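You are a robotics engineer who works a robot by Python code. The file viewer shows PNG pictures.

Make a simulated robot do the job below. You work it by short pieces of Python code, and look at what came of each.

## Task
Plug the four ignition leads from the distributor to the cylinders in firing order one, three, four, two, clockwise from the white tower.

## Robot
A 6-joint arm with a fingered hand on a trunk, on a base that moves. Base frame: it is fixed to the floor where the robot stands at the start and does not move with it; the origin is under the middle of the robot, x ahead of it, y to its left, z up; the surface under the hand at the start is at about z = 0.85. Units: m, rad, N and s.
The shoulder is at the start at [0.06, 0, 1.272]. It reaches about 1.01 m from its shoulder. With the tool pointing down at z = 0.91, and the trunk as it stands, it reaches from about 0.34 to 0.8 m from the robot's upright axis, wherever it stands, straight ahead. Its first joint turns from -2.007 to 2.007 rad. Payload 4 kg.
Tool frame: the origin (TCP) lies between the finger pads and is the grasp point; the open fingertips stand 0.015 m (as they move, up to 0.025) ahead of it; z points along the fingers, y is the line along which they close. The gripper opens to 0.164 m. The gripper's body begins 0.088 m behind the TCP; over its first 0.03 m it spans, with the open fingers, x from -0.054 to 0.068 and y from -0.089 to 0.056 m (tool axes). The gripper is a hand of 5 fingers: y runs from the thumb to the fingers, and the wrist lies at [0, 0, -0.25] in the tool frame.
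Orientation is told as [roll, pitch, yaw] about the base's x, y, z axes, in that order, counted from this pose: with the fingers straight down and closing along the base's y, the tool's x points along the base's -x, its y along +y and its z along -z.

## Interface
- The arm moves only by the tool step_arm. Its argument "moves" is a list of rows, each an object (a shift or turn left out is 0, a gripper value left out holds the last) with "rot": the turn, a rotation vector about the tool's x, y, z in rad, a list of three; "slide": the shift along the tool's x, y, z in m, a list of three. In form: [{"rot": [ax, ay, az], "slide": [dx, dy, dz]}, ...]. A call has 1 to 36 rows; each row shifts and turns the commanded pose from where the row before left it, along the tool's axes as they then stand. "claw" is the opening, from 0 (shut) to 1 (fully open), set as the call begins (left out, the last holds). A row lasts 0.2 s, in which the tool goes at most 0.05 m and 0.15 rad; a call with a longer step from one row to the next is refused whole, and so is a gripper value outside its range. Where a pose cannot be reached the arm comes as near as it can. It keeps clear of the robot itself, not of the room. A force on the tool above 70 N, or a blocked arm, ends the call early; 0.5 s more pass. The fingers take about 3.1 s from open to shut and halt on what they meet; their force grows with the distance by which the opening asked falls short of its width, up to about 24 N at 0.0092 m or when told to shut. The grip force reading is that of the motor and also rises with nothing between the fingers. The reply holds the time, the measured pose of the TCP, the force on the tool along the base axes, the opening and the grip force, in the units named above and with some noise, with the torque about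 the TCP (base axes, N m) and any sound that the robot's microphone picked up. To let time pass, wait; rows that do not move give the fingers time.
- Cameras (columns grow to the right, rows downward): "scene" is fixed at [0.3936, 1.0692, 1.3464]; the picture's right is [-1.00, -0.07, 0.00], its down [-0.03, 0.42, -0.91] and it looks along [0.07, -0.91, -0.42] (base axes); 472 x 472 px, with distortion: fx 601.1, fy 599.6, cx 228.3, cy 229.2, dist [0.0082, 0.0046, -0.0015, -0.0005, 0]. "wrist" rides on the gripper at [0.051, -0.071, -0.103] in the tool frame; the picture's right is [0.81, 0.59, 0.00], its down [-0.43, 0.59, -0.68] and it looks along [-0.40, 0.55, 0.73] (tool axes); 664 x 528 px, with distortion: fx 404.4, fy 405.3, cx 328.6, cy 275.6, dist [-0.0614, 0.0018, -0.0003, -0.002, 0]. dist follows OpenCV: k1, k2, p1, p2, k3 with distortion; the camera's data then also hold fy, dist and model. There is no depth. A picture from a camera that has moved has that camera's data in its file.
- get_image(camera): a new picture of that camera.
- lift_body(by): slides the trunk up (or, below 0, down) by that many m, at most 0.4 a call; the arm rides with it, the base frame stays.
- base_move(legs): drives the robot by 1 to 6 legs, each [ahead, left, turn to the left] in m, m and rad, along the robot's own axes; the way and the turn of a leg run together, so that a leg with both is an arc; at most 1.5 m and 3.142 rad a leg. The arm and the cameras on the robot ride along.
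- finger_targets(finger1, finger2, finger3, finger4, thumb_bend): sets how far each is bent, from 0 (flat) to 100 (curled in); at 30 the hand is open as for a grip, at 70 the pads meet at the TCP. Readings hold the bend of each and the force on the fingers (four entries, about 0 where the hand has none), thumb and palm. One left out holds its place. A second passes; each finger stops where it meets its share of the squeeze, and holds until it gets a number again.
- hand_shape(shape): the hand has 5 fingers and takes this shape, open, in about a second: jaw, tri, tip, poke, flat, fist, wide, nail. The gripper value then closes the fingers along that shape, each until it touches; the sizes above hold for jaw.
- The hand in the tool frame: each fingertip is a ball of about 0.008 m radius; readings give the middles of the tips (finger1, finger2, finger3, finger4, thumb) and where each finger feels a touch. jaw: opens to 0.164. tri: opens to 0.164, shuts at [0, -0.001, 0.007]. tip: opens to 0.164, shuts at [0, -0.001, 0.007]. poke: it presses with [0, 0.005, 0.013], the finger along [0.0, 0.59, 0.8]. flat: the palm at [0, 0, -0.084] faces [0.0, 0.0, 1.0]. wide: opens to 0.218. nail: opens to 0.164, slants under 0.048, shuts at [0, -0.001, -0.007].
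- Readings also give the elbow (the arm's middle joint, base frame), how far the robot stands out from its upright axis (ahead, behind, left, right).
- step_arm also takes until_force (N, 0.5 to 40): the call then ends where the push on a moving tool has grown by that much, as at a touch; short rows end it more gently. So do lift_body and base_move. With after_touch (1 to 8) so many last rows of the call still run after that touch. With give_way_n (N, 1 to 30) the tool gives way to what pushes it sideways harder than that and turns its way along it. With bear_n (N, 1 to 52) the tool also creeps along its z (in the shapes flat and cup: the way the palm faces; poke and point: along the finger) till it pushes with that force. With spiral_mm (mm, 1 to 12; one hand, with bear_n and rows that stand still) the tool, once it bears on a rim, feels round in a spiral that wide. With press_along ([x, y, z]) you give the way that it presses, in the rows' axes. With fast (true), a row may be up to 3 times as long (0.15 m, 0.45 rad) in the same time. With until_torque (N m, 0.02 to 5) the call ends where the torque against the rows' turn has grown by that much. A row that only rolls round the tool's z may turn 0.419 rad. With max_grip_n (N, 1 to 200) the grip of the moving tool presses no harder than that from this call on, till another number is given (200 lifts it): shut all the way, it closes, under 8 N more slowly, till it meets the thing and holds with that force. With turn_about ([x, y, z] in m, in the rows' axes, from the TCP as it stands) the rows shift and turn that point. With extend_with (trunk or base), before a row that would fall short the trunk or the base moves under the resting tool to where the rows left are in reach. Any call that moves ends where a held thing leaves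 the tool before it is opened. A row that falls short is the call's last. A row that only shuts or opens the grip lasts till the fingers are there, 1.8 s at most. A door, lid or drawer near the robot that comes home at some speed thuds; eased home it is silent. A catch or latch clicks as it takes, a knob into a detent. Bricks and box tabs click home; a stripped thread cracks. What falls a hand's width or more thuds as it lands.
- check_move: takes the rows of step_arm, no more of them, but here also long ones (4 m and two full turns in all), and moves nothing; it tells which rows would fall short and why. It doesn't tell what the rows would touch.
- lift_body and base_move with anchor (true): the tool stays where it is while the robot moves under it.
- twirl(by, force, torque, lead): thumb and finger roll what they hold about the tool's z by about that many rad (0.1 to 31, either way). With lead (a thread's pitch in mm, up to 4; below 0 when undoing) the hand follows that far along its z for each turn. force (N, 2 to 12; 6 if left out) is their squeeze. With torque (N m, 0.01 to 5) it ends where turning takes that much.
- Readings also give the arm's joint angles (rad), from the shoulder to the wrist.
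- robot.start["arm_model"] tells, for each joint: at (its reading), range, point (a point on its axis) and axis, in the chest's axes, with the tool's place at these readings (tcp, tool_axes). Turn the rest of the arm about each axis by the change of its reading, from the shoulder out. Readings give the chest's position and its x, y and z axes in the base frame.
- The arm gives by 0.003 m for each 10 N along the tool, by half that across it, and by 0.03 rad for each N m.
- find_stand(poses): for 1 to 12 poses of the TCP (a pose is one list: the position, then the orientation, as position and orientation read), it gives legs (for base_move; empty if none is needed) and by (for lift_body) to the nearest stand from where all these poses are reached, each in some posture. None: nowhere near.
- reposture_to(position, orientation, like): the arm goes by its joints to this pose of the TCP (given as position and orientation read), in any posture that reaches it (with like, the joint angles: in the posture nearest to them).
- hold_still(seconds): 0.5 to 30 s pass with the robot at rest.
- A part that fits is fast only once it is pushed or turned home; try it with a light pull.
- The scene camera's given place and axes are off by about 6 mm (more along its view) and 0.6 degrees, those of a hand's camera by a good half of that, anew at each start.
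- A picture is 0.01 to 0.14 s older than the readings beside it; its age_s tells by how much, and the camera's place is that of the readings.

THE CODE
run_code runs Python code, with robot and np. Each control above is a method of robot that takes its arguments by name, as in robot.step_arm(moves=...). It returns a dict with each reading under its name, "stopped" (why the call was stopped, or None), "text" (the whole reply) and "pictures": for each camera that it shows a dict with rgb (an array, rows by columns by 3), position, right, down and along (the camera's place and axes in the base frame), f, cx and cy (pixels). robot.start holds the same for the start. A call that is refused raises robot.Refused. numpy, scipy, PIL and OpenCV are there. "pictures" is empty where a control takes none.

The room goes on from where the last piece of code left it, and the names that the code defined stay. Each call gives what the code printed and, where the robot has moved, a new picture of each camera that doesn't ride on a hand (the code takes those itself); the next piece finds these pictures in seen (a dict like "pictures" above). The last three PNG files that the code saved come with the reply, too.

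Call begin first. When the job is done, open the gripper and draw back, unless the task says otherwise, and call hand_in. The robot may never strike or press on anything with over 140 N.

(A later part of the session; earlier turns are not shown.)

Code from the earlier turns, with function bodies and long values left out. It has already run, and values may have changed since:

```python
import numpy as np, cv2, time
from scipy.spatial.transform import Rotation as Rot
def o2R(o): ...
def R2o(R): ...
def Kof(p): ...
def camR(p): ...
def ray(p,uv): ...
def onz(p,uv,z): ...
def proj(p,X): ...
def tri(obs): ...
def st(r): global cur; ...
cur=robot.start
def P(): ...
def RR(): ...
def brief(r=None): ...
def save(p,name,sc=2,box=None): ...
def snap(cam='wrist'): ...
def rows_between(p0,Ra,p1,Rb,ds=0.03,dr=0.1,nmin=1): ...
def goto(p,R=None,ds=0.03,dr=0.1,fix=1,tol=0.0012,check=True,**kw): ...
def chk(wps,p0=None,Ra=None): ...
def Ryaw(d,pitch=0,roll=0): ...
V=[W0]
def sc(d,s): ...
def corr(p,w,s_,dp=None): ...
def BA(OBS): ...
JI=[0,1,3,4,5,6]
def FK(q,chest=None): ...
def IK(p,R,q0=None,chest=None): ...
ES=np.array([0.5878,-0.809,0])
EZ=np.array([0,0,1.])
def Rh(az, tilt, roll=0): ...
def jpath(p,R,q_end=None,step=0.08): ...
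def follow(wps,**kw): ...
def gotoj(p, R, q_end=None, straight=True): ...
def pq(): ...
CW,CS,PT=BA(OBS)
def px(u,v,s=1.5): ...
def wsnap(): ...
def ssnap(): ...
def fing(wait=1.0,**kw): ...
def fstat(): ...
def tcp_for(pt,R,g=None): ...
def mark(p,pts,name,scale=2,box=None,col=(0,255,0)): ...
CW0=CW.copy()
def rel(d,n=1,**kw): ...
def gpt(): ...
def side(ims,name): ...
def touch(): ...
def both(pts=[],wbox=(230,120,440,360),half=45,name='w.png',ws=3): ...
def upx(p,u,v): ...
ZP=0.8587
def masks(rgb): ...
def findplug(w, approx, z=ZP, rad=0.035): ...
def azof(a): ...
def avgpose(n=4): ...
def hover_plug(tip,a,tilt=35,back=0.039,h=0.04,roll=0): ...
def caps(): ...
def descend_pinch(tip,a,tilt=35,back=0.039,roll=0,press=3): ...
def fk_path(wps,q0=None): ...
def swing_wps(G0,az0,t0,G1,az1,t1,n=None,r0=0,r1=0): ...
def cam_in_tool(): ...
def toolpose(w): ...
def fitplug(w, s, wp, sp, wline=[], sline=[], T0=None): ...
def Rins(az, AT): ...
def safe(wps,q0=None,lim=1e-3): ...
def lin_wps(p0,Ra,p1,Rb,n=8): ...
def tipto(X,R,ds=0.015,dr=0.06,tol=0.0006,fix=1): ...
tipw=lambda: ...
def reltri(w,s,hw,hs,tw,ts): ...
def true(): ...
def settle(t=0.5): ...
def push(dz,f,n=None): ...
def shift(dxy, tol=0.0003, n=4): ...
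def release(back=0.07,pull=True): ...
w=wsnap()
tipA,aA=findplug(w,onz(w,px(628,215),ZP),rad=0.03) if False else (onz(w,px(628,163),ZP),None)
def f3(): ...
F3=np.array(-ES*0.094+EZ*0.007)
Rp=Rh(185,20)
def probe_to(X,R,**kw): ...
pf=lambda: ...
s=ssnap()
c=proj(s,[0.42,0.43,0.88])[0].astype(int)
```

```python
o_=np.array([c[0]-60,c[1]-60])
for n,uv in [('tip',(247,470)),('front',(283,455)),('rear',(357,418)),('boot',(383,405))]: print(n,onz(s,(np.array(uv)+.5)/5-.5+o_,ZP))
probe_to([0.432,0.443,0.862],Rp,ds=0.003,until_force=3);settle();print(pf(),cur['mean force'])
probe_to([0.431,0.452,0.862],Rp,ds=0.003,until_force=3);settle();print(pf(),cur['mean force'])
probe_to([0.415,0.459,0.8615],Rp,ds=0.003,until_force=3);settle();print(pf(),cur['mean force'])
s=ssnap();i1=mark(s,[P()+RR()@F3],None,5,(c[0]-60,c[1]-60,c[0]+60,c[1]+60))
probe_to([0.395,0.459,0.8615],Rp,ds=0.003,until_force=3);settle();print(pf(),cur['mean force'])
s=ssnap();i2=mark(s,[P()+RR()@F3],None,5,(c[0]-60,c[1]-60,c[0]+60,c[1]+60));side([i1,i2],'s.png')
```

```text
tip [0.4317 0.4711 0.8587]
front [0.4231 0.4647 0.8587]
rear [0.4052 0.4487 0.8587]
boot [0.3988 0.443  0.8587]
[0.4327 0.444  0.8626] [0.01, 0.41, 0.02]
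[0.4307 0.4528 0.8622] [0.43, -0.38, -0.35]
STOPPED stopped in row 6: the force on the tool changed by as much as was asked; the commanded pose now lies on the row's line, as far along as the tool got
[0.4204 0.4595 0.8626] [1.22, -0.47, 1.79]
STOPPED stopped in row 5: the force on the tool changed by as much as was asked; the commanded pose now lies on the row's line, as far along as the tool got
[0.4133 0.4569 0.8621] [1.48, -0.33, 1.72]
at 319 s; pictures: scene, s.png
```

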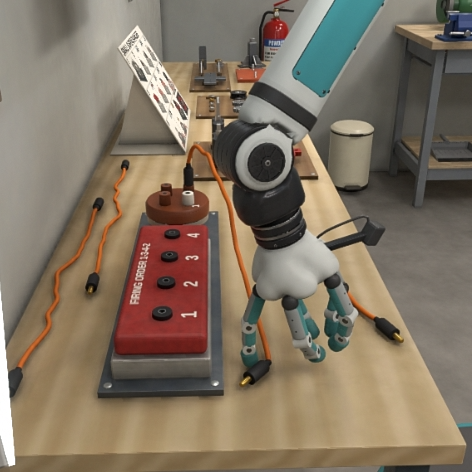

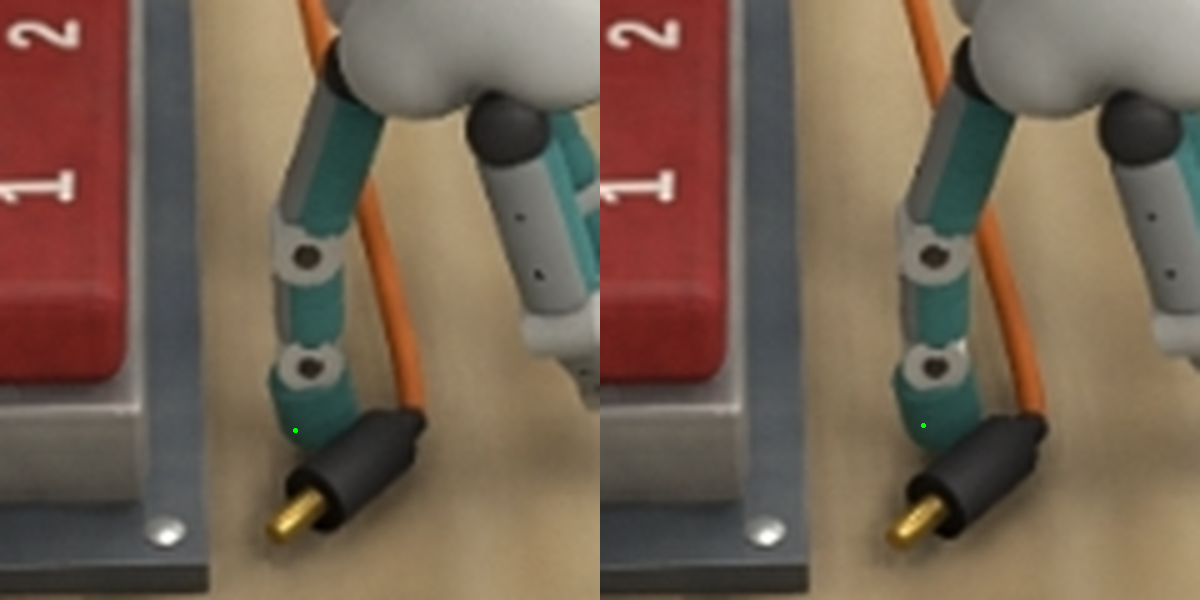

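```python
o_=np.array([c[0]-60,c[1]-60])
tip=onz(s,(np.array((895-600,541))+.5)/5-.5+o_,ZP);b=onz(s,(np.array((1036-600,424))+.5)/5-.5+o_,ZP);a=(tip-b)/np.linalg.norm(tip-b);print(tip,azof(a))
rel([0.004,-0.002,0.002],2);rel([0,0,0.03],3);rel([-0.02,0.02,0.10],6);settle()
def m2(front=57):
    b=cur['bend']
    if b[2]<90:
        fing(finger1=45,thumb_bend=45,finger2=48,finger4=48,wait=0.5)
        fing(finger3=100,wait=2.5)
    fing(finger1=front,thumb_bend=front,finger2=61,finger4=61,wait=1.0);true()
m2();fstat()
R=Rh(azof(a),35);q1,e=IK(tcp_for(tip-a*0.039+[0,0,0.12],R),R,[-0.4,0.5,0,2.0,1.5,0.6,0.4]);print(q1,e)
q1,wp=jpath(tcp_for(tip-a*0.039+[0,0,0.16],R),R,q1)
for p_,R_ in wp[::6]: print(p_,R_[:,2])
```

```text
[0.4184 0.4968 0.8587] 54.75861135143072
bend [56.0, 61.0, 100.0, 61.0, 56.0] ff [0.0, 0.0, 0.0, 0.0, 0.1, 0.0] tips(s,l,z)mm [[29.9, 21.6, 7.5], [-7.6, 24.8, 7.2], [21.2, -0.2, -47.0], [-8.3, -24.3, 7.0], [28.7, -21.5, 7.1]]
[-0.4464  0.6114  0.      2.0725  1.883   0.2961  0.1934] 1.2254946338072136e-12
[0.309  0.4681 1.0328] [-0.3427 -0.0252 -0.9391]
[0.3113 0.5275 1.0323] [-0.2542  0.376  -0.8911]
[0.3527 0.5368 1.0392] [ 0.0126  0.5736 -0.819 ]
[0.3931 0.4803 1.0312] [ 0.2962  0.5032 -0.8118]
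at 331 s; pictures: scene
```

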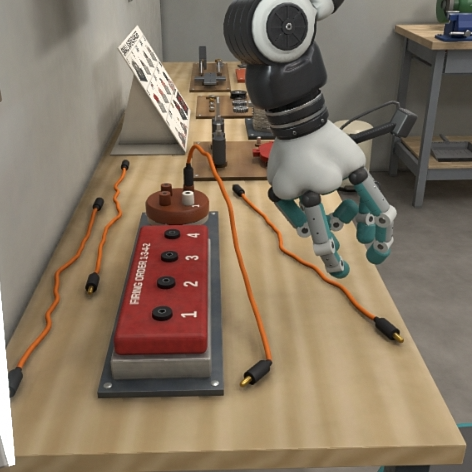

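```python
gotoj(tcp_for(tip-a*0.039+[0,0,0.16],R),R,q1);settle()
goto(tcp_for(tip-a*0.039+[0,0,0.045],R),R,ds=0.015,until_force=5);settle();pq()
w=wsnap();mark(w,[tip,tip-a*0.039],'w.png',2,(180,100,490,400))
tip,a=findplug(w,tip-a*0.025,rad=0.03)
```

```text
q [-0.449, 0.803, 0.0, 2.014, 2.227, 0.363, -0.169]
plug tip [0.4195 0.496  0.8587] az 55.3 width 20.2 pin 16.1 7.2 front 15.8
at 346 s; pictures: scene, w.png
```

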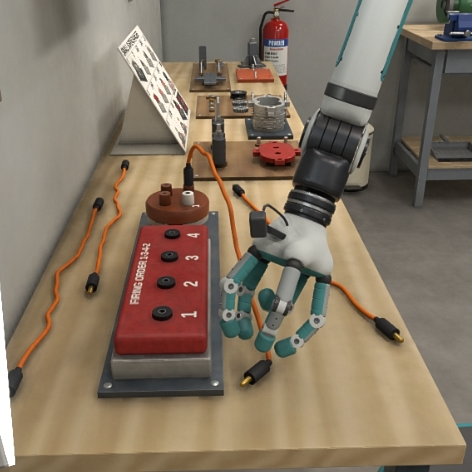

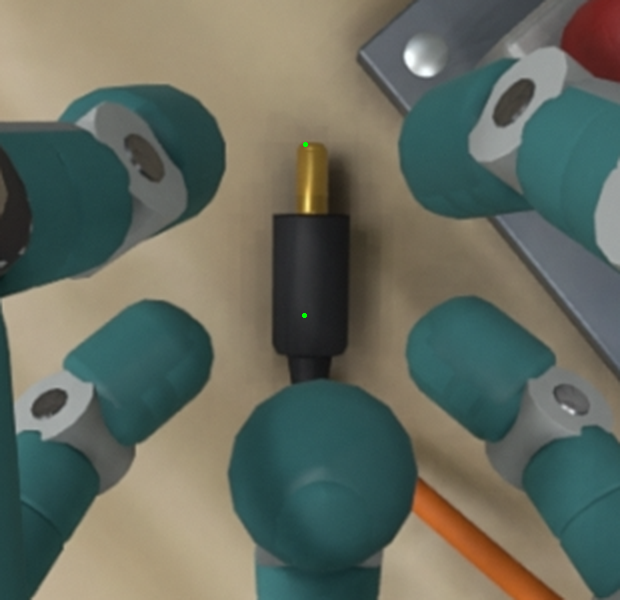

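```python
def descend_pinch(tip,a,tilt=35,back=0.039,roll=0,press=3):
    R=Rh(azof(a),tilt,roll);G=tip-a*back
    goto(tcp_for(G+[0,0,0.015],R),R,ds=0.01,fix=0,until_force=5);settle()
    goto(tcp_for(G+[0,0,0.006],R),R,ds=0.004,fix=0,until_force=5);settle()
    e=tcp_for(G,R)-P();print('xy err',np.round(e[:2]*1000,1))
    if np.linalg.norm(e[:2])>0.0012: rel([e[0],e[1],0]);settle()
    fing(finger2=63.5,finger4=63.5,wait=0)
    r=rel([0,0,-0.012],12,until_force=2);settle();print('caps',caps(),cur['finger forces'])
    fing(finger2=65.5,finger4=65.5,wait=0)
    r=rel([0,0,-0.003],6,until_force=press);settle();print('caps',caps(),cur['finger forces'])
    fing(finger2=75,finger4=75,wait=0.5);true();fstat();touch();print('caps',caps())
def secure(b=65.5):
    fing(finger2=100,finger4=100,wait=0.3+0.2)
    rel([0,0,0.012],4);fing(finger2=100,finger4=100,wait=0.5);fstat();touch()
    i1=mark(wsnap(),[],None,2.5,(230,120,440,360))
    fing(finger1=62,thumb_bend=62,wait=1.0)
    fing(finger1=64,thumb_bend=64,wait=0.5)
    fing(finger1=b,thumb_bend=b,wait=0.5);fstat();touch()
    i2=mark(true(),[],None,2.5,(230,120,440,360));side([i1,i2],'w.png')
descend_pinch(tip,a);secure()
```

```text
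xy err [ 0.9 -0.9]
caps [0.3977 0.4603 0.8581] [0.0, 2.1, 0.0, 0.0, 0.0, 0.0]
caps [0.3976 0.463  0.8591] [0.1, 2.1, 0.1, 1.4, 0.0, 0.1]
bend [56.0, 67.0, 100.0, 66.0, 56.0] ff [0.0, 3.1, 0.0, 4.4, 0.1, 0.0] tips(s,l,z)mm [[29.9, 21.6, 7.5], [-3.5, 14.1, 6.1], [21.2, -0.2, -47.0], [-4.6, -14.8, 7.0], [28.7, -21.5, 7.1]]
['touch: [-, [0.0042, 0.0067, 0.0071], -, [-0.0115, -0.001, 0.0097], -]']
caps [0.3981 0.4642 0.8603]
bend [56.0, 68.0, 100.0, 67.0, 56.0] ff [0.0, 8.8, 0.0, 8.7, 0.0, 0.0] tips(s,l,z)mm [[29.9, 21.6, 7.5], [-1.3, 13.0, 6.6], [21.2, -0.2, -47.0], [-2.0, -14.4, 6.5], [28.7, -21.5, 7.1]]
['touch: [-, [0.0048, 0.005, 0.0059], -, [-0.0098, -0.0039, 0.0053], -]']
bend [65.0, 67.0, 100.0, 67.0, 65.0] ff [1.2, 9.1, 0.0, 7.8, 2.4, 0.0] tips(s,l,z)mm [[14.1, 10.5, 6.9], [-2.3, 13.7, 6.5], [21.2, -0.2, -47.0], [-3.3, -13.8, 6.1], [12.9, -9.4, 5.7]]
['touch: [[0.0141, -0.0094, 0.0159], [0.0052, 0.006, 0.006], -, [-0.009, -0.0031, 0.0063], [0.0017, -0.0109, 0.009]]']
at 369 s; pictures: scene, w.png
```

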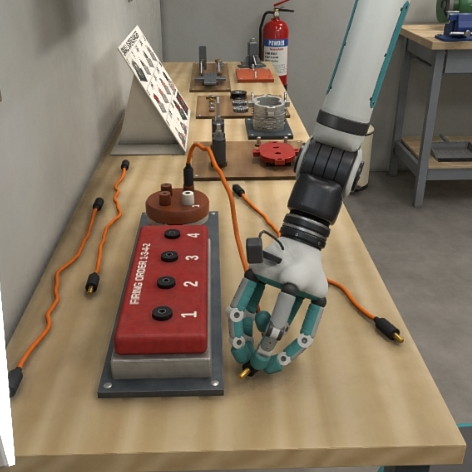

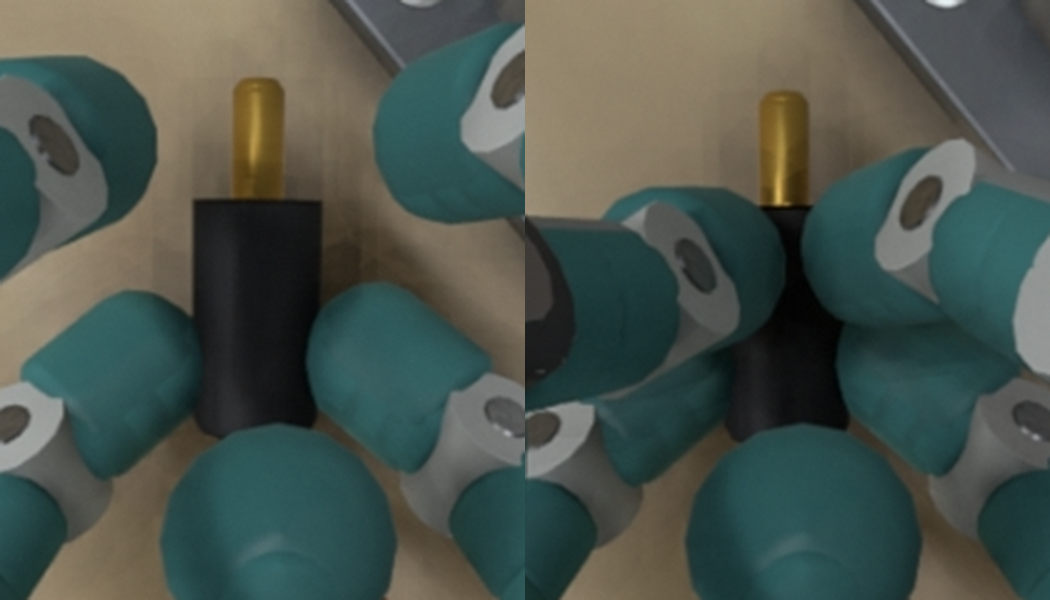

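```python
G0=caps()
wp=swing_wps(G0,55.3,35,[0.37,0.42,0.895],75,35)+swing_wps([0.37,0.42,0.895],75,35,[0.32,0.345,0.89],108,35)
print(safe(wp)[::4]);follow(wp);settle();fstat()
def putdown():
    rel([0,0,0.864-caps()[2]],6,until_force=2.5);settle()
    fing(finger1=57,thumb_bend=57,wait=0.5)
    rel([0,0,-0.005],4,until_force=2);
    fing(finger2=61,finger4=61,wait=0.5);true()
    rel([0,0,0.03],4);rel([0,0,0.12],4);settle()
putdown()
```

```text
[[-0.4148  0.8808  1.9768  2.1758  0.4069 -0.2154  0.    ]
 [-0.3162  0.8319  2.0154  1.7665  0.4886 -0.1103  0.    ]
 [-0.2294  0.8273  2.0126  1.4459  0.5809 -0.0901  0.    ]
 [-0.1597  0.8404  1.9886  1.1776  0.6708 -0.1122  0.    ]]
bend [66.0, 67.0, 100.0, 67.0, 65.0] ff [0.9, 9.0, 0.0, 7.8, 2.4, 0.1] tips(s,l,z)mm [[14.1, 10.5, 6.9], [-2.3, 13.7, 6.5], [21.2, -0.2, -47.0], [-3.3, -13.8, 6.1], [11.9, -8.6, 4.6]]
at 383 s; pictures: scene
```

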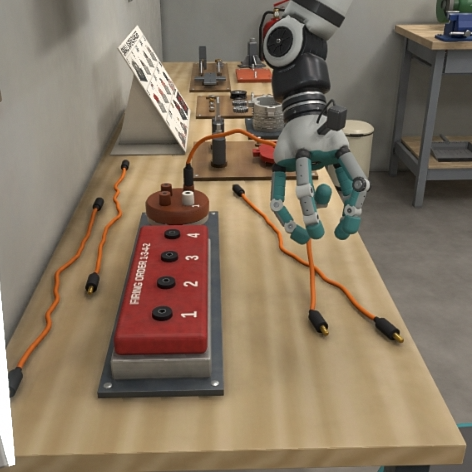

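```python
goto(P()+[0,0.08,0.05],RR(),fix=0);goto(P()+[0.05,0,0.12],RR(),fix=0);settle()
gotoj([0.50,0.40,1.20],Rh(100,10));settle();pq()
w=wsnap();s=ssnap();side([mark(w,[],None,1.3),mark(s,[],None,2.5,(100,100,420,380))],'w.png')
```

```text
q [-0.328, 0.606, 0.0, 1.286, 0.182, 1.223, 1.038]
at 390 s; pictures: scene, w.png
```

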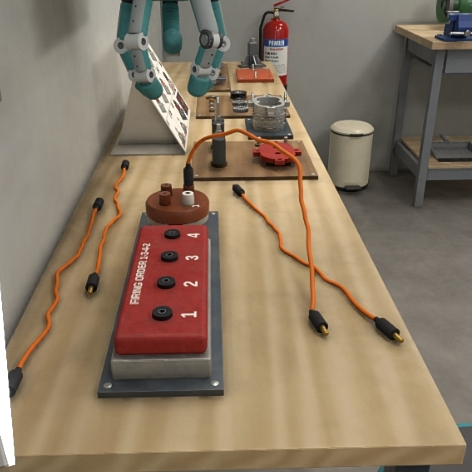

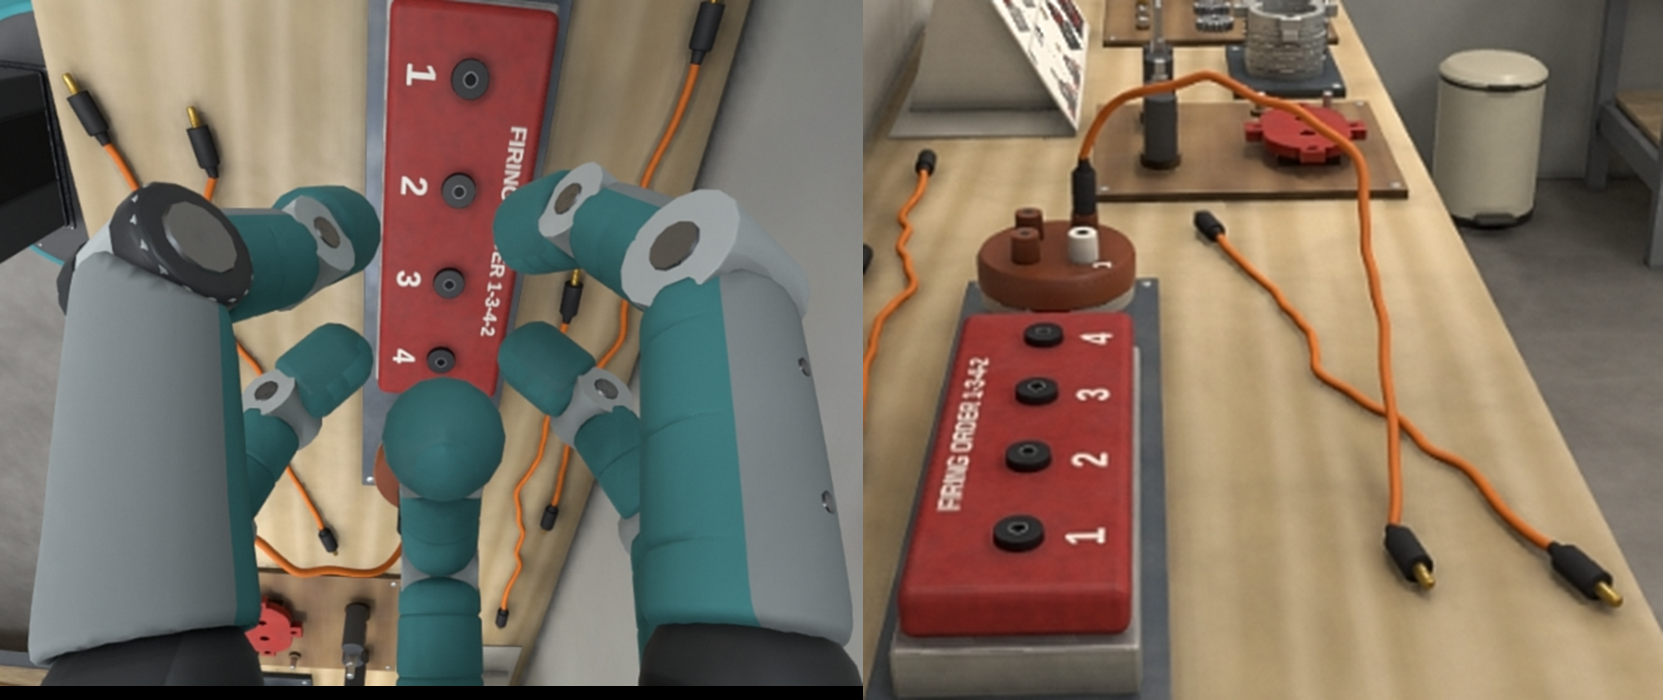

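```python
for i,pts in [(8,[(864,0),(884,350)]),(2,[(215,497),(780,457)]),(6,[(140,316),(318,506)]),(3,[(930,185),(530,575),(430,665)]),(1,[(140,293),(582,584)])]:
    q_=corr(V[i],CW0,CS);print(i,[np.round(onz(q_,px(*p_),0.85)[:2],3).tolist() for p_ in pts])
def solve(p_,R,ch):
    sols=[]
    for q4 in (0,1.5,-1.5):
      for q7 in (-2,0,2):
        q,e=IK(np.array(p_),R,[0,0.7,0,1.6,q4,0.6,q7],ch)
        if e<1e-3 and q[5]>0 and not any(np.abs(q-s_).max()<0.05 for s_ in sols): sols.append(q)
    return [np.round(s_[JI],2).tolist() for s_ in sols]
for bx,by,bz in [(-0.15,0.15,1.27),(-0.05,0.25,1.27),(-0.05,0.25,1.12),(-0.05,0.45,1.15),(-0.05,-0.2,1.15)]:
    ch=(np.array([bx,by,bz]),np.eye(3)); print('chest',ch[0])
    for n,p_,R in [('pickCl',[0.66,0.265,0.87],Rh(97,35)),('pickDl',[0.655,0.5,0.87],Rh(100,35)),('c4 150',[0.542,0.22,0.965],Rh(150,-52)),('c4 185',[0.542,0.22,0.965],Rh(185,-52)),('pickCr',[0.72,-0.2,0.87],Rh(-85,35)),('TB',[0.58,0.048,0.975],Rh(-65,-52)),('TA',[0.576,0.089,0.975],Rh(145,-52))]:
        print(' ',n,solve(p_,R,ch))
```

```text
8 [[0.745, 0.349], [0.766, 0.156]]
2 [[0.79, -0.077], [0.738, 0.465]]
6 [[0.743, 0.376], [0.718, 0.613]]
3 [[0.749, 0.413], [0.798, -0.1], [0.818, -0.363]]
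1 [[0.775, 0.081], [0.715, 0.618]]
chest [-0.15  0.15  1.27]
  pickCl []
  pickDl []
  c4 150 [[-0.35, 0.86, 1.86, -1.91, 0.69, 2.0]]
  c4 185 []
  pickCr []
  TB []
  TA [[-0.1, 0.86, 1.82, -2.03, 0.61, 1.97]]
chest [-0.05  0.25  1.27]
  pickCl [[0.19, 1.34, 0.96, 0.64, 1.15, 0.27]]
  pickDl [[-0.16, 1.34, 0.96, 0.75, 1.0, 0.46]]
  c4 150 [[-0.19, 0.72, 2.25, -2.32, 0.78, 2.35]]
  c4 185 []
  pickCr []
  TB []
  TA [[0.12, 0.73, 2.15, -2.5, 0.68, 2.31]]
chest [-0.05  0.25  1.12]
  pickCl [[0.19, 1.03, 1.13, 0.61, 1.25, 0.36]]
  pickDl [[-0.16, 1.03, 1.13, 0.7, 1.1, 0.57]]
  c4 150 [[-0.19, 0.28, 2.34, -1.95, 0.59, 1.88]]
  c4 185 [[0.14, 0.22, 2.43, 2.72, 0.44, 2.76]]
  pickCr []
  TB []
  TA [[0.12, 0.33, 2.22, -2.12, 0.46, 1.86]]
chest [-0.05  0.45  1.15]
  pickCl []
  pickDl [[0.13, 1.08, 1.13, 0.62, 1.22, 0.33]]
  c4 150 [[0.35, 0.39, 2.29, -2.82, 0.45, 2.33]]
  c4 185 []
  pickCr []
  TB []
  TA []
chest [-0.05 -0.2   1.15]
  pickCl [[-0.45, 1.36, 0.59, 0.66, 1.08, 0.98]]
  pickDl []
  c4 150 [[-0.96, 0.88, 1.38, -1.07, 1.11, 1.48]]
  c4 185 [[-0.88, 0.64, 1.82, -1.66, 0.59, 1.6]]
  pickCr [[-0.2, 1.2, 0.89, -0.65, 1.22, -1.8]]
  TB []
  TA [[-0.78, 0.72, 1.65, -1.17, 1.0, 1.56]]
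at 390 s; pictures: none, as the robot has not moved
```

```python
FB=[0,30,61,66,70,100]
FJ=np.array([[88,-50,108,-27,120,-12],[73,-40,87,-13,93,7],[54,-38,42,-10,31,7],[49,-38,34,-9,21,7],[45,-38,27,-9,13,7],[35,-37,2,-36,-18,-45]])/1000
FANG=np.radians([-18,54,126,198,270])
def hand_spheres(bends):
    S=[];lab=[]
    for k,(b,an) in enumerate(zip(bends,FANG)):
        j=[np.interp(b,FB,FJ[:,i]) for i in range(6)];e=np.array([np.cos(an),np.sin(an),0])
        pts=[(0.04,-0.09,0.012),(j[0],j[1],0.0125),(j[2],j[3],0.0105),(j[4],j[5],0.010)]
        for i in range(3):
            for u in (0,0.33,0.66):
                r_,z_,rad=np.array(pts[i])*(1-u)+np.array(pts[i+1])*u;S.append(np.r_[e*r_+EZ*z_,rad]);lab.append(f'f{k+1}.{i}')
        S.append(np.r_[e*pts[3][0]+EZ*pts[3][1],0.010]);lab.append(f'f{k+1}.tip')
    for an in np.linspace(0,2*np.pi,10,endpoint=False): S.append([0.033*np.cos(an),0.033*np.sin(an),-0.11,0.025]);lab.append('palm')
    for z_,rad in [(-0.15,0.04),(-0.19,0.045),(-0.25,0.062)]: S.append([0,0,z_,rad]);lab.append('wrist')
    S.append(np.r_[ES*0.095+EZ*-0.113,0.02]);lab.append('cam')
    return np.array(S),lab
EU=(PT['c1']-PT['c4']);EU[2]=0;EU/=np.linalg.norm(EU);EV=np.array([EU[1],-EU[0],0])
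EC=(PT['c1']+PT['c4'])/2; DC=np.mean([PT[k] for k in ('TA','TB','TC','TW')],0)
PLUGGED=['TC']
def sd_box(X,c,u0,u1,hw,top):
    u=(X-c)@EU;v=(X-c)@EV;d=np.c_[np.maximum(u0-u,u-u1),np.abs(v)-hw,X[:,2]-top]
    return np.linalg.norm(np.maximum(d,0),axis=1)+np.minimum(d.max(1),0)
def sd_cyl(X,c,r,top):
    d=np.c_[np.linalg.norm(X[:,:2]-c[:2],axis=1)-r,X[:,2]-top]
    return np.linalg.norm(np.maximum(d,0),axis=1)+np.minimum(d.max(1),0)
def clear(p,R,bends,skip=(),skiplab=()):
    S,lab=hand_spheres(bends);keep=[i for i,l in enumerate(lab) if l not in skiplab];S=S[keep];lab=[lab[i] for i in keep]
    X=p+S[:,:3]@R.T;r=S[:,3]
    D={'table':X[:,2]-0.8495,'wall':(0.782-0.104*X[:,1]-X[:,0])/1.005,'cover':sd_box(X,EC,-0.165,0.162,0.058,0.920),'plate':sd_box(X,EC,-0.345,0.185,0.076,0.858),'cap':sd_cyl(X,DC,0.056,0.919),
       'card':np.maximum(X[:,1]+0.36,0.58-X[:,0])}
    for k in ('TA','TB','TC','TW'): D[k]=sd_cyl(X,PT[k],0.0095,0.938)
    for k in ('c1','c2','c3','c4'): D[k]=sd_cyl(X,PT[k],0.013,0.926)
    for k in PLUGGED: D['plug'+k]=np.minimum(sd_cyl(X,PT[k],0.009,PT[k][2]+0.033),sd_cyl(X,PT[k],0.005,PT[k][2]+0.06))
    out=[(round(float((d-r).min())*1000,1),k,lab[int((d-r).argmin())]) for k,d in D.items() if k not in skip]
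    return sorted(out)
ch=(np.array([-0.05,0.25,1.2]),np.eye(3))
res=[]
for az in range(60,200,15):
  for t in (15,25,35,45):
    for ro in (0,10,20,30,40):
        R=Rot.from_rotvec(EU*np.radians(-ro)).as_matrix()@Rh(az,t)
        c_=min(clear(np.array(X)-R@F3,R,[64,64,30,64,64],skiplab=('f3.tip','f3.2'))[0] for X in ([0.714,0.505,0.861],[0.67,0.505,0.861]))
        res.append((c_,az,t,ro))
for r_ in sorted(res,reverse=True)[:8]:
    R=Rot.from_rotvec(EU*np.radians(-r_[3])).as_matrix()@Rh(r_[1],r_[2]);print(r_,solve(np.array([0.714,0.505,0.861])-R@F3,R,ch))
B_=[66,66.5,100,66.5,66]
for az in (-85,-78,-72,-65): 
    R=Rins(az,np.cos(.68)*ES+np.sin(.68)*EZ);p_=tcp_for(PT['TB']+[0,0,0.022],R);print(az,clear(p_,R,B_)[:3],[solve(p_,R,(np.array(c_),np.eye(3))) for c_ in [(0.02,-0.35,1.27),(0.02,-0.45,1.2),(0.02,-0.3,1.4)]])
```

```text
((6.4, 'wall', 'f2.1'), 120, 25, 20) [[-0.35, 1.04, 1.21, 0.54, 0.71, 0.31]]
((5.4, 'wall', 'f2.1'), 105, 25, 30) [[-0.36, 0.97, 1.43, 0.99, 0.37, 0.06]]
((5.3, 'cover', 'f4.0'), 105, 35, 30) [[-0.29, 0.97, 1.43, 1.19, 0.56, -0.19]]
((4.7, 'cover', 'palm'), 90, 35, 40) [[-0.3, 0.95, 1.61, 2.06, 0.53, -0.9]]
((4.5, 'wall', 'f2.tip'), 90, 25, 40) [[-0.38, 0.94, 1.58, 2.27, 0.31, -1.02]]
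((4.3, 'cover', 'f4.1'), 135, 15, 10) [[-0.4, 1.13, 1.02, 0.24, 0.94, 0.4]]
((3.9, 'wall', 'f2.1'), 120, 35, 20) [[-0.28, 1.08, 1.14, 0.71, 0.88, 0.15]]
((3.8, 'cover', 'palm'), 105, 25, 40) [[-0.38, 0.94, 1.57, 1.84, 0.27, -0.85]]
-85 [(-5.5, 'plugTC', 'f2.2'), (0.3, 'TB', 'f1.tip'), (12.8, 'TC', 'f1.tip')] [[], [[-0.52, 0.89, 1.52, 1.33, 0.82, -2.79]], []]
-78 [(-2.1, 'plugTC', 'f2.2'), (0.3, 'TB', 'f1.tip'), (13.1, 'cap', 'f1.tip')] [[[-0.35, 1.01, 1.53, 1.23, 0.95, -3.0]], [[-0.5, 0.95, 1.41, 1.21, 0.92, -2.76]], []]
-72 [(0.3, 'TB', 'f1.tip'), (0.6, 'plugTC', 'f2.2'), (13.1, 'cap', 'f1.tip')] [[[-0.35, 1.05, 1.44, 1.14, 1.03, -2.98]], [[-0.5, 1.0, 1.31, 1.12, 1.02, -2.74]], []]
-65 [(0.3, 'TB', 'f1.tip'), (3.7, 'plugTC', 'f2.2'), (13.1, 'cap', 'f1.tip')] [[[-0.35, 1.1, 1.33, 1.03, 1.13, -2.96]], [[-0.49, 1.06, 1.18, 1.03, 1.13, -2.73]], []]
at 390 s; pictures: none, as the robot has not moved
```

```python
goto([0.42,0.35,1.24],RR(),fix=0)
st(robot.base_move(legs=[[0.10,0.10,0]]));print(cur['robot x, y, heading'],cur['stopped'])
st(robot.lift_body(by=-0.07));settle();print(cur['chest position'],P())
fing(finger1=45,thumb_bend=45,finger2=48,finger4=48,wait=0.5);fing(finger3=30,wait=3.0)
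fing(finger1=64,thumb_bend=64,finger2=64,finger4=64,wait=1.0);true();fstat()
Rp=Rot.from_rotvec(EU*np.radians(-20)).as_matrix()@Rh(120,25)
gotoj(np.array([0.66,0.50,1.05])-Rp@F3,Rp);settle();pq()
probe_to([0.70,0.505,0.93],Rp,ds=0.012,until_force=4);settle();print(pf(),clear(P(),RR(),[64,64,30,64,64])[:3])
w=wsnap();s=ssnap();side([mark(w,[pf(),PT['Dl_b'],[0.73,0.5,0.85],[0.735,0.45,0.85],[0.725,0.55,0.85]],None,1.3),mark(s,[pf()],None,4,(0,260,130,430))],'w.png')
```

```text
[-0.0467, 0.2507, -0.004] None
[-0.0457, 0.2524, 1.201] [0.5224 0.447  1.1713]
bend [64.0, 64.0, 30.0, 64.0, 64.0] ff [0.0, 0.0, 0.0, 0.1, 0.0, 0.0] tips(s,l,z)mm [[16.2, 11.8, 7.7], [-5.9, 19.0, 6.7], [-90.7, 0.1, 6.9], [-6.3, -19.7, 6.6], [15.8, -11.7, 6.2]]
q [-0.367, 0.599, 0.0, 1.471, 0.459, 0.862, 0.452]
[0.6992 0.5041 0.9304] [(20.7, 'wall', 'f3.tip'), (59.5, 'cover', 'f4.1'), (71.2, 'table', 'f3.tip')]
at 413 s; pictures: scene, w.png
```

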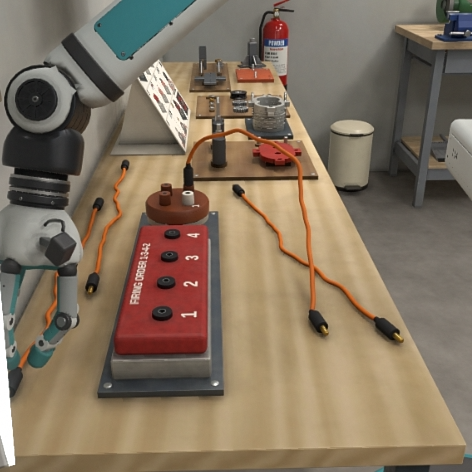

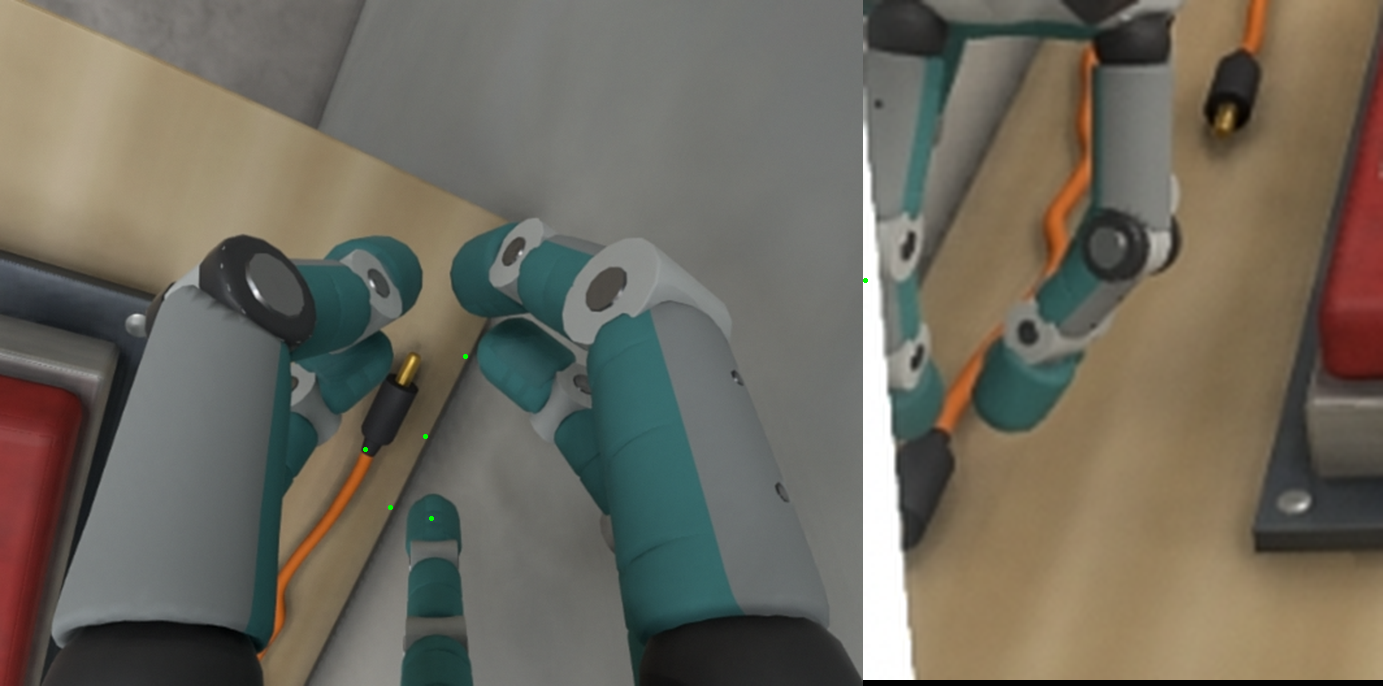

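```python
tip=onz(w,px(415,354,1.3),ZP);b=onz(w,px(369,454,1.3),ZP);print(tip,b,onz(w,px(470,352,1.3),0.85),onz(w,px(428,436,1.3),0.85))
a=(tip-b)/np.linalg.norm(tip-b);C=tip-a*0.040;n_=np.array([a[1],-a[0],0]);S_=C+n_*0.0215;print(S_,clear(np.r_[S_[:2],0.861]-Rp@F3,Rp,[64,64,30,64,64])[:4])
probe_to([S_[0],S_[1],0.89],Rp,ds=0.008,until_force=3);settle();print(pf(),cur['mean force'])
probe_to([S_[0],S_[1],0.8605],Rp,ds=0.004,until_force=3);settle();print(pf(),cur['mean force'],cur['finger forces'])
ims=[]
for k in (1,2):
    X=S_-n_*0.024*k
    probe_to([X[0],X[1],0.8605],Rp,ds=0.004,until_force=6);settle();print(pf(),cur['mean force'],cur['finger forces'])
    ims.append(mark(ssnap(),[],None,4,(0,280,130,430)))
side(ims,'w.png')
```

```text
[0.694  0.5431 0.8587] [0.7001 0.4841 0.8587] [0.726  0.5533 0.85  ] [0.7312 0.5004 0.85  ]
[0.7195 0.5055 0.8587] [(0.4, 'wall', 'f3.tip'), (1.8, 'table', 'f3.tip'), (49.5, 'cover', 'f4.0'), (51.8, 'plate', 'f4.1')]
[0.7212 0.5053 0.8897] [-0.05, 0.22, 0.17]
[0.7183 0.5055 0.8617] [-0.18, 0.1, -0.32] [0.0, 0.0, 0.0, 0.1, 0.0, 0.0]
[0.6966 0.504  0.8612] [0.3, 0.09, 0.28] [0.0, 0.0, 0.2, 0.1, 0.1, 0.0]
[0.672  0.5007 0.8597] [0.1, 0.16, 0.12] [0.1, 0.0, 0.2, 0.1, 0.0, 0.0]
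at 423 s; pictures: scene, w.png
```

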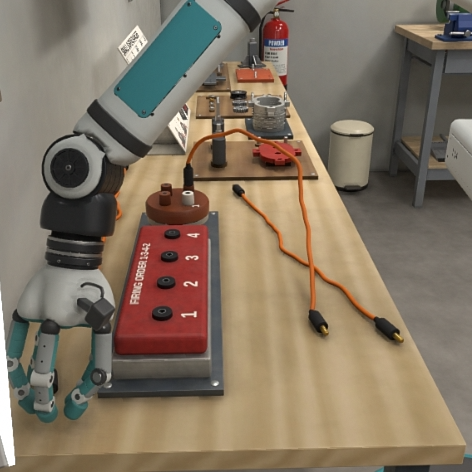

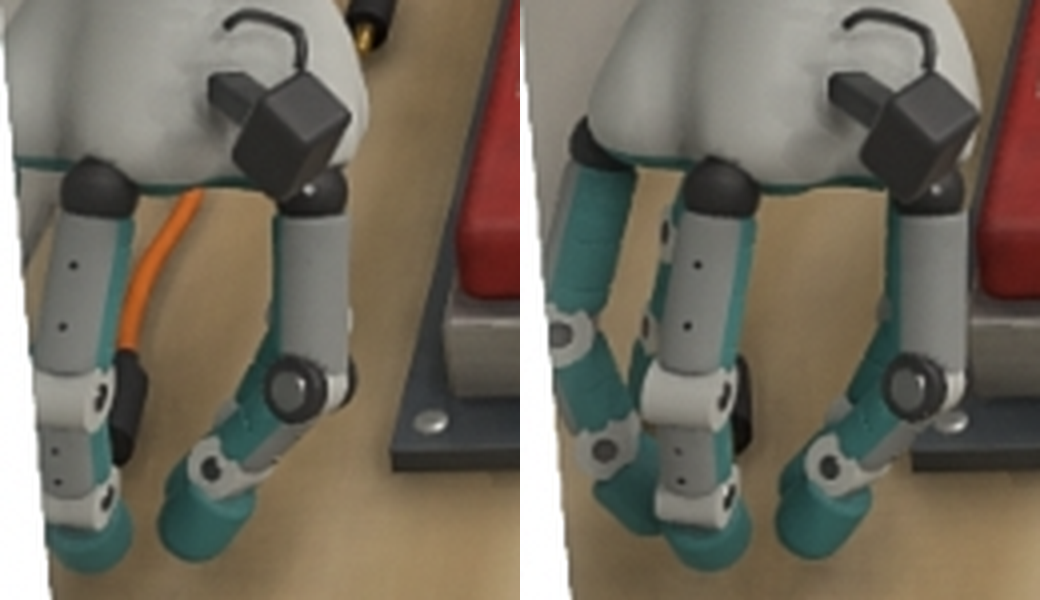

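```python
rel([0.004,0,0.003],2);rel([0,0,0.04],4);rel([-0.02,-0.03,0.12],6);settle()
w=wsnap();i0=mark(w,[],None,1.0)
m2(58)
tip=np.array([0.6585,0.302,ZP]);a=np.array([-0.123,0.992,0]);R=Rh(azof(a),35)
gotoj(tcp_for(tip-a*0.039+[-0.01,0,0.16],R),R);settle();pq()
print(clear(tcp_for(tip-a*0.039,R),R,[58,61,100,61,58])[:5])
goto(tcp_for(tip-a*0.039+[0,0,0.05],R),R,ds=0.015,until_force=5);settle();pq()
w=wsnap();side([i0,mark(w,[tip,tip-a*0.039],None,2,(180,100,490,400))],'w.png')
tip,a=findplug(w,tip-a*0.025,rad=0.03)
```

```text
q [0.194, 0.871, 0.0, 1.208, 0.595, 1.326, 0.394]
[(-2.9, 'table', 'f4.tip'), (3.4, 'plate', 'f4.2'), (3.5, 'cover', 'f4.1'), (26.0, 'wall', 'wrist'), (48.8, 'c4', 'f4.1')]
q [0.192, 1.073, 0.0, 1.138, 0.621, 1.215, 0.323]
plug tip [0.6606 0.3027 0.8587] az 93.5 width 26.0 pin 15.9 7.8 front 9.5
at 446 s; pictures: scene, w.png
```

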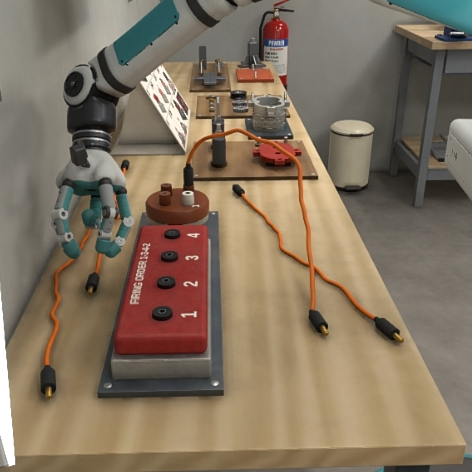

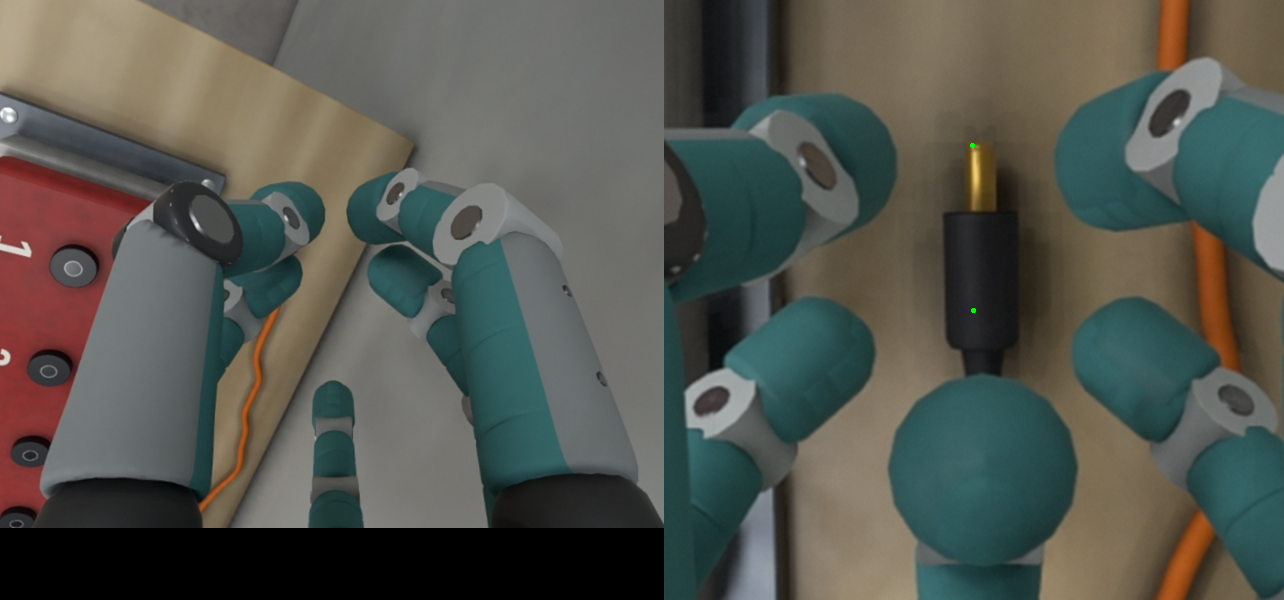

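```python
def manplug(w,t_,r_,box=(180,100),s_=2):
    f=lambda u:onz(w,(np.array(u,float)+.5)/s_-.5+np.array(box),ZP)
    tip=f(t_);b=f(r_);a=(tip-b)/np.linalg.norm(tip-b);print(tip,azof(a),'len',np.linalg.norm(tip-b));return tip,a
tip,a=manplug(w,(318,144),(318,348))
fing(finger2=62,finger4=62,wait=0);true()
descend_pinch(tip,a);secure()
```

```text
[0.6606 0.3025 0.8587] 96.83433299113035 len 0.04849783564885731
xy err [-0.3 -0.6]
caps [0.6654 0.2624 0.8594] [0.1, 0.3, 0.1, 0.2, 0.0, 0.1]
caps [0.6649 0.2626 0.8585] [0.0, 0.1, 0.0, 0.1, 0.0, 0.0]
bend [57.0, 66.0, 100.0, 66.0, 57.0] ff [0.0, 6.0, 0.1, 7.3, 0.1, 0.0] tips(s,l,z)mm [[28.5, 20.5, 6.6], [-3.5, 15.5, 8.0], [21.5, 1.0, -46.9], [-3.9, -14.5, 8.2], [28.9, -20.0, 7.5]]
['touch: [-, [0.0045, 0.0094, 0.009], -, [-0.0096, -0.0018, 0.0089], -]']
caps [0.6649 0.2647 0.8586]
bend [57.0, 66.0, 100.0, 67.0, 57.0] ff [0.1, 7.4, 0.0, 7.8, 0.1, 0.0] tips(s,l,z)mm [[28.5, 20.5, 6.6], [-2.4, 13.2, 7.2], [21.5, 1.0, -46.9], [-1.5, -13.4, 7.6], [28.9, -20.0, 7.5]]
['touch: [-, [0.0051, 0.008, 0.0089], -, [-0.0082, -0.0036, 0.0094], -]']
bend [65.0, 66.0, 100.0, 66.0, 65.0] ff [0.8, 7.0, 0.0, 7.9, 0.2, 0.0] tips(s,l,z)mm [[15.1, 10.4, 7.0], [-2.4, 13.2, 7.2], [21.5, 1.0, -46.9], [-2.1, -14.7, 7.8], [15.7, -10.8, 6.3]]
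['touch: [[0.0138, -0.0084, 0.0149], [0.0049, 0.0076, 0.0093], -, [-0.0086, -0.0026, 0.0087], -]']
at 467 s; pictures: scene, w.png
```

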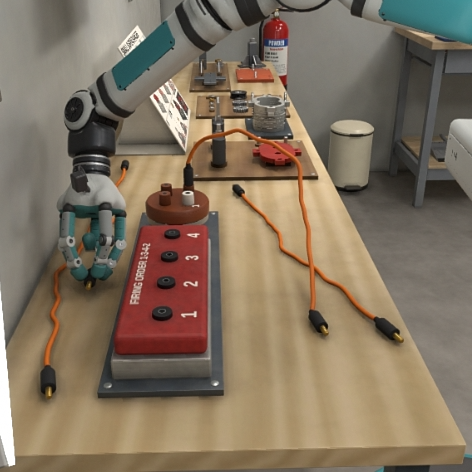

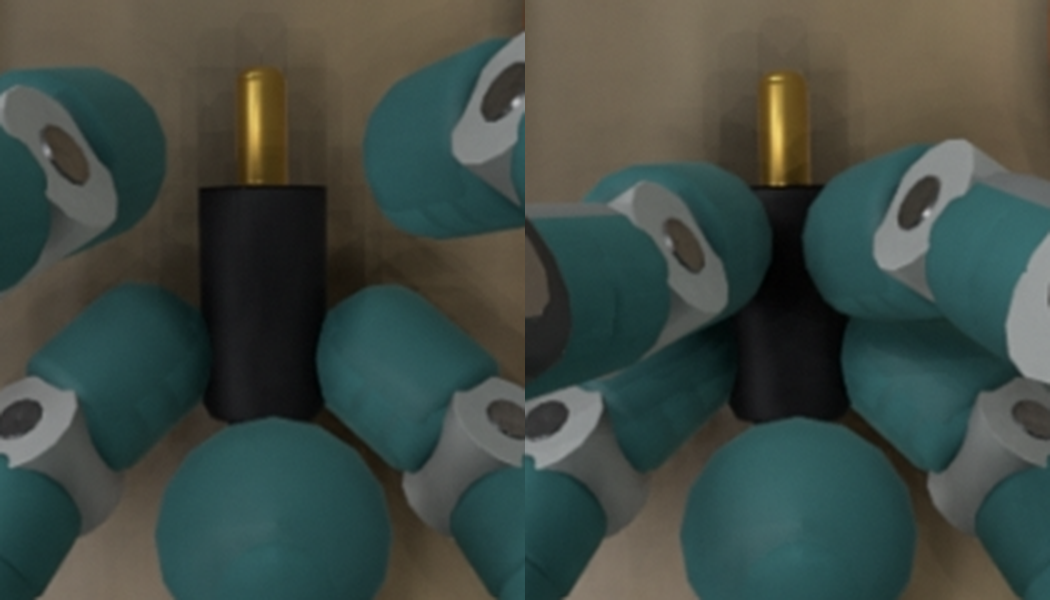

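```python
fing(finger1=66,thumb_bend=66,wait=0.5);true();fstat()
def route(keys):
    wp=[]
    for (G0,a0,t0),(G1,a1,t1) in zip(keys[:-1],keys[1:]):
        n=int(max(abs(a1-a0)/4,abs(t1-t0)/4,np.linalg.norm(np.array(G1)-np.array(G0))/0.012))+1
        wp+=swing_wps(G0,a0,t0,G1,a1,t1,n)
    return wp
def review(wp,bends=B_,start=3):
    F=safe(wp);print(F[::max(1,len(F)//6),:6]);print('min j6',np.abs(F[:,4]).min(),'max step',np.abs(np.diff(F[:,:6],axis=0)).max())
    worst={}
    for p_,R_ in wp[start:]:
        for d_,k,l in clear(p_,R_,bends):
            if d_<worst.get(k,(99,))[0]: worst[k]=(d_,l)
    print({k:v for k,v in worst.items() if v[0]<25})
wp=route([(caps(),96.8,35),([0.66,0.265,0.96],96.8,30),([0.60,0.25,0.995],115,-15),(PT['c4']+[0,0,0.06],160,-52)])
review(wp)
```

```text
bend [68.0, 66.0, 100.0, 66.0, 66.0] ff [2.0, 6.5, 0.0, 7.3, 1.3, 0.0] tips(s,l,z)mm [[10.9, 8.2, 6.8], [-3.7, 13.8, 8.4], [21.5, 1.0, -46.9], [-5.2, -14.0, 7.3], [10.3, -7.5, 4.9]]
[[ 0.1895  1.1354  1.0986  0.6191  1.1869  0.3144]
 [ 0.1713  0.9989  1.1797  0.564   1.1942  0.3789]
 [ 0.1015  0.8485  1.3072  0.3499  1.1095  0.4668]
 [-0.0152  0.6902  1.5135 -0.0005  0.9366  0.6282]
 [-0.1312  0.5556  1.7539 -0.4335  0.7616  0.8784]
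 [-0.1845  0.4392  2.0684 -1.0983  0.5193  1.248 ]
 [-0.1471  0.3924  2.3734 -2.2913  0.5648  2.1393]]
min j6 0.474442085576214 max step 0.25593498243322177
{'cover': (20.5, 'f4.1')}
at 469 s; pictures: scene
```

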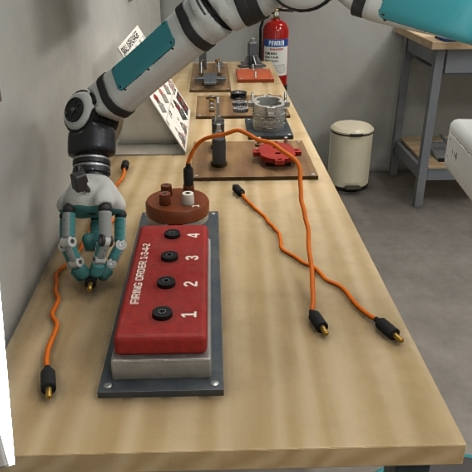

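```python
follow(wp);settle();fstat();touch();pq()
w,s=both([PT['c4']],wbox=(230,20,440,300),ws=2.6,half=40)
```

```text
bend [66.0, 72.0, 100.0, 71.0, 66.0] ff [0.0, 0.0, 0.0, 0.1, 0.0, 0.0] tips(s,l,z)mm [[14.4, 9.9, 7.1], [-0.4, 6.0, 2.7], [21.5, 1.0, -46.9], [-2.1, -5.5, 5.2], [12.9, -9.8, 7.0]]
['heard: thud']
q [-0.12, 0.398, 0.0, 2.423, -2.501, 0.634, 2.279]
at 477 s; pictures: scene, w.png
```

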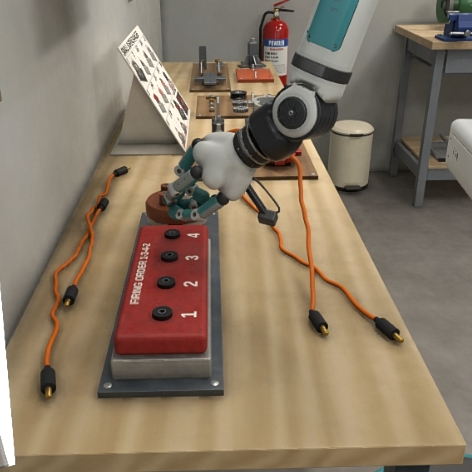

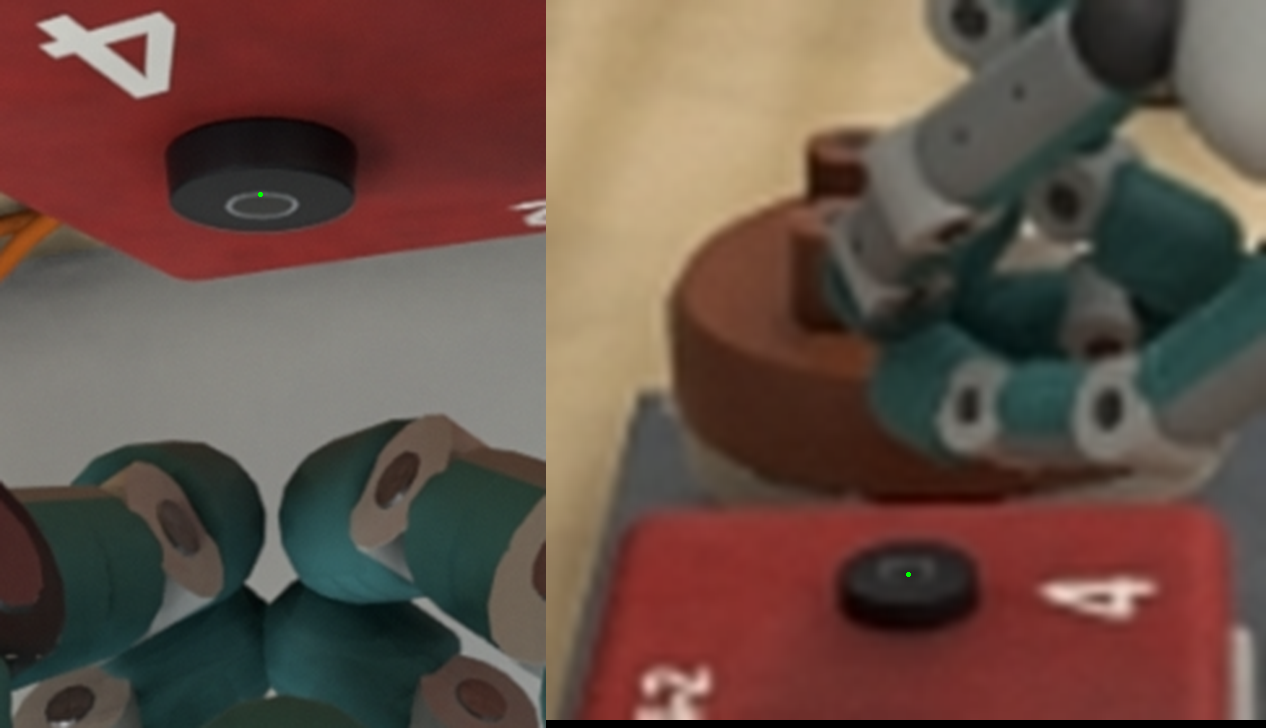

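```python
rel([0,0,0.08],4);settle()
fing(finger1=57,thumb_bend=57,finger2=61,finger4=61,wait=1.0);true()
wp=route([(caps(),160,-52),([0.60,0.25,1.07],115,-15),([0.665,0.27,1.03],97,25)])
review(wp);follow(wp);settle();pq()
fing(finger1=48,thumb_bend=48,wait=1.0)
w=true();mark(w,[],'w.png',1.5)
```

```text
[[-0.1459  0.1631  2.3658 -1.9155  0.4401  1.7121]
 [-0.1837  0.2299  2.1701 -1.1744  0.5166  1.1596]
 [-0.1782  0.3209  1.9639 -0.7327  0.6826  0.8974]
 [-0.146   0.4184  1.7653 -0.4521  0.854   0.8041]
 [-0.0922  0.5128  1.5942 -0.2265  0.9847  0.7484]
 [-0.0229  0.6125  1.448  -0.0083  1.079   0.6479]
 [ 0.0436  0.7141  1.3169  0.191   1.1683  0.5831]
 [ 0.1054  0.8148  1.2054  0.3816  1.2436  0.5408]]
min j6 0.44006655957373386 max step 0.28051678640969735
{'wall': (24.6, 'wrist')}
q [0.126, 0.834, 0.0, 1.197, 0.447, 1.255, 0.515]
at 489 s; pictures: scene, w.png
```

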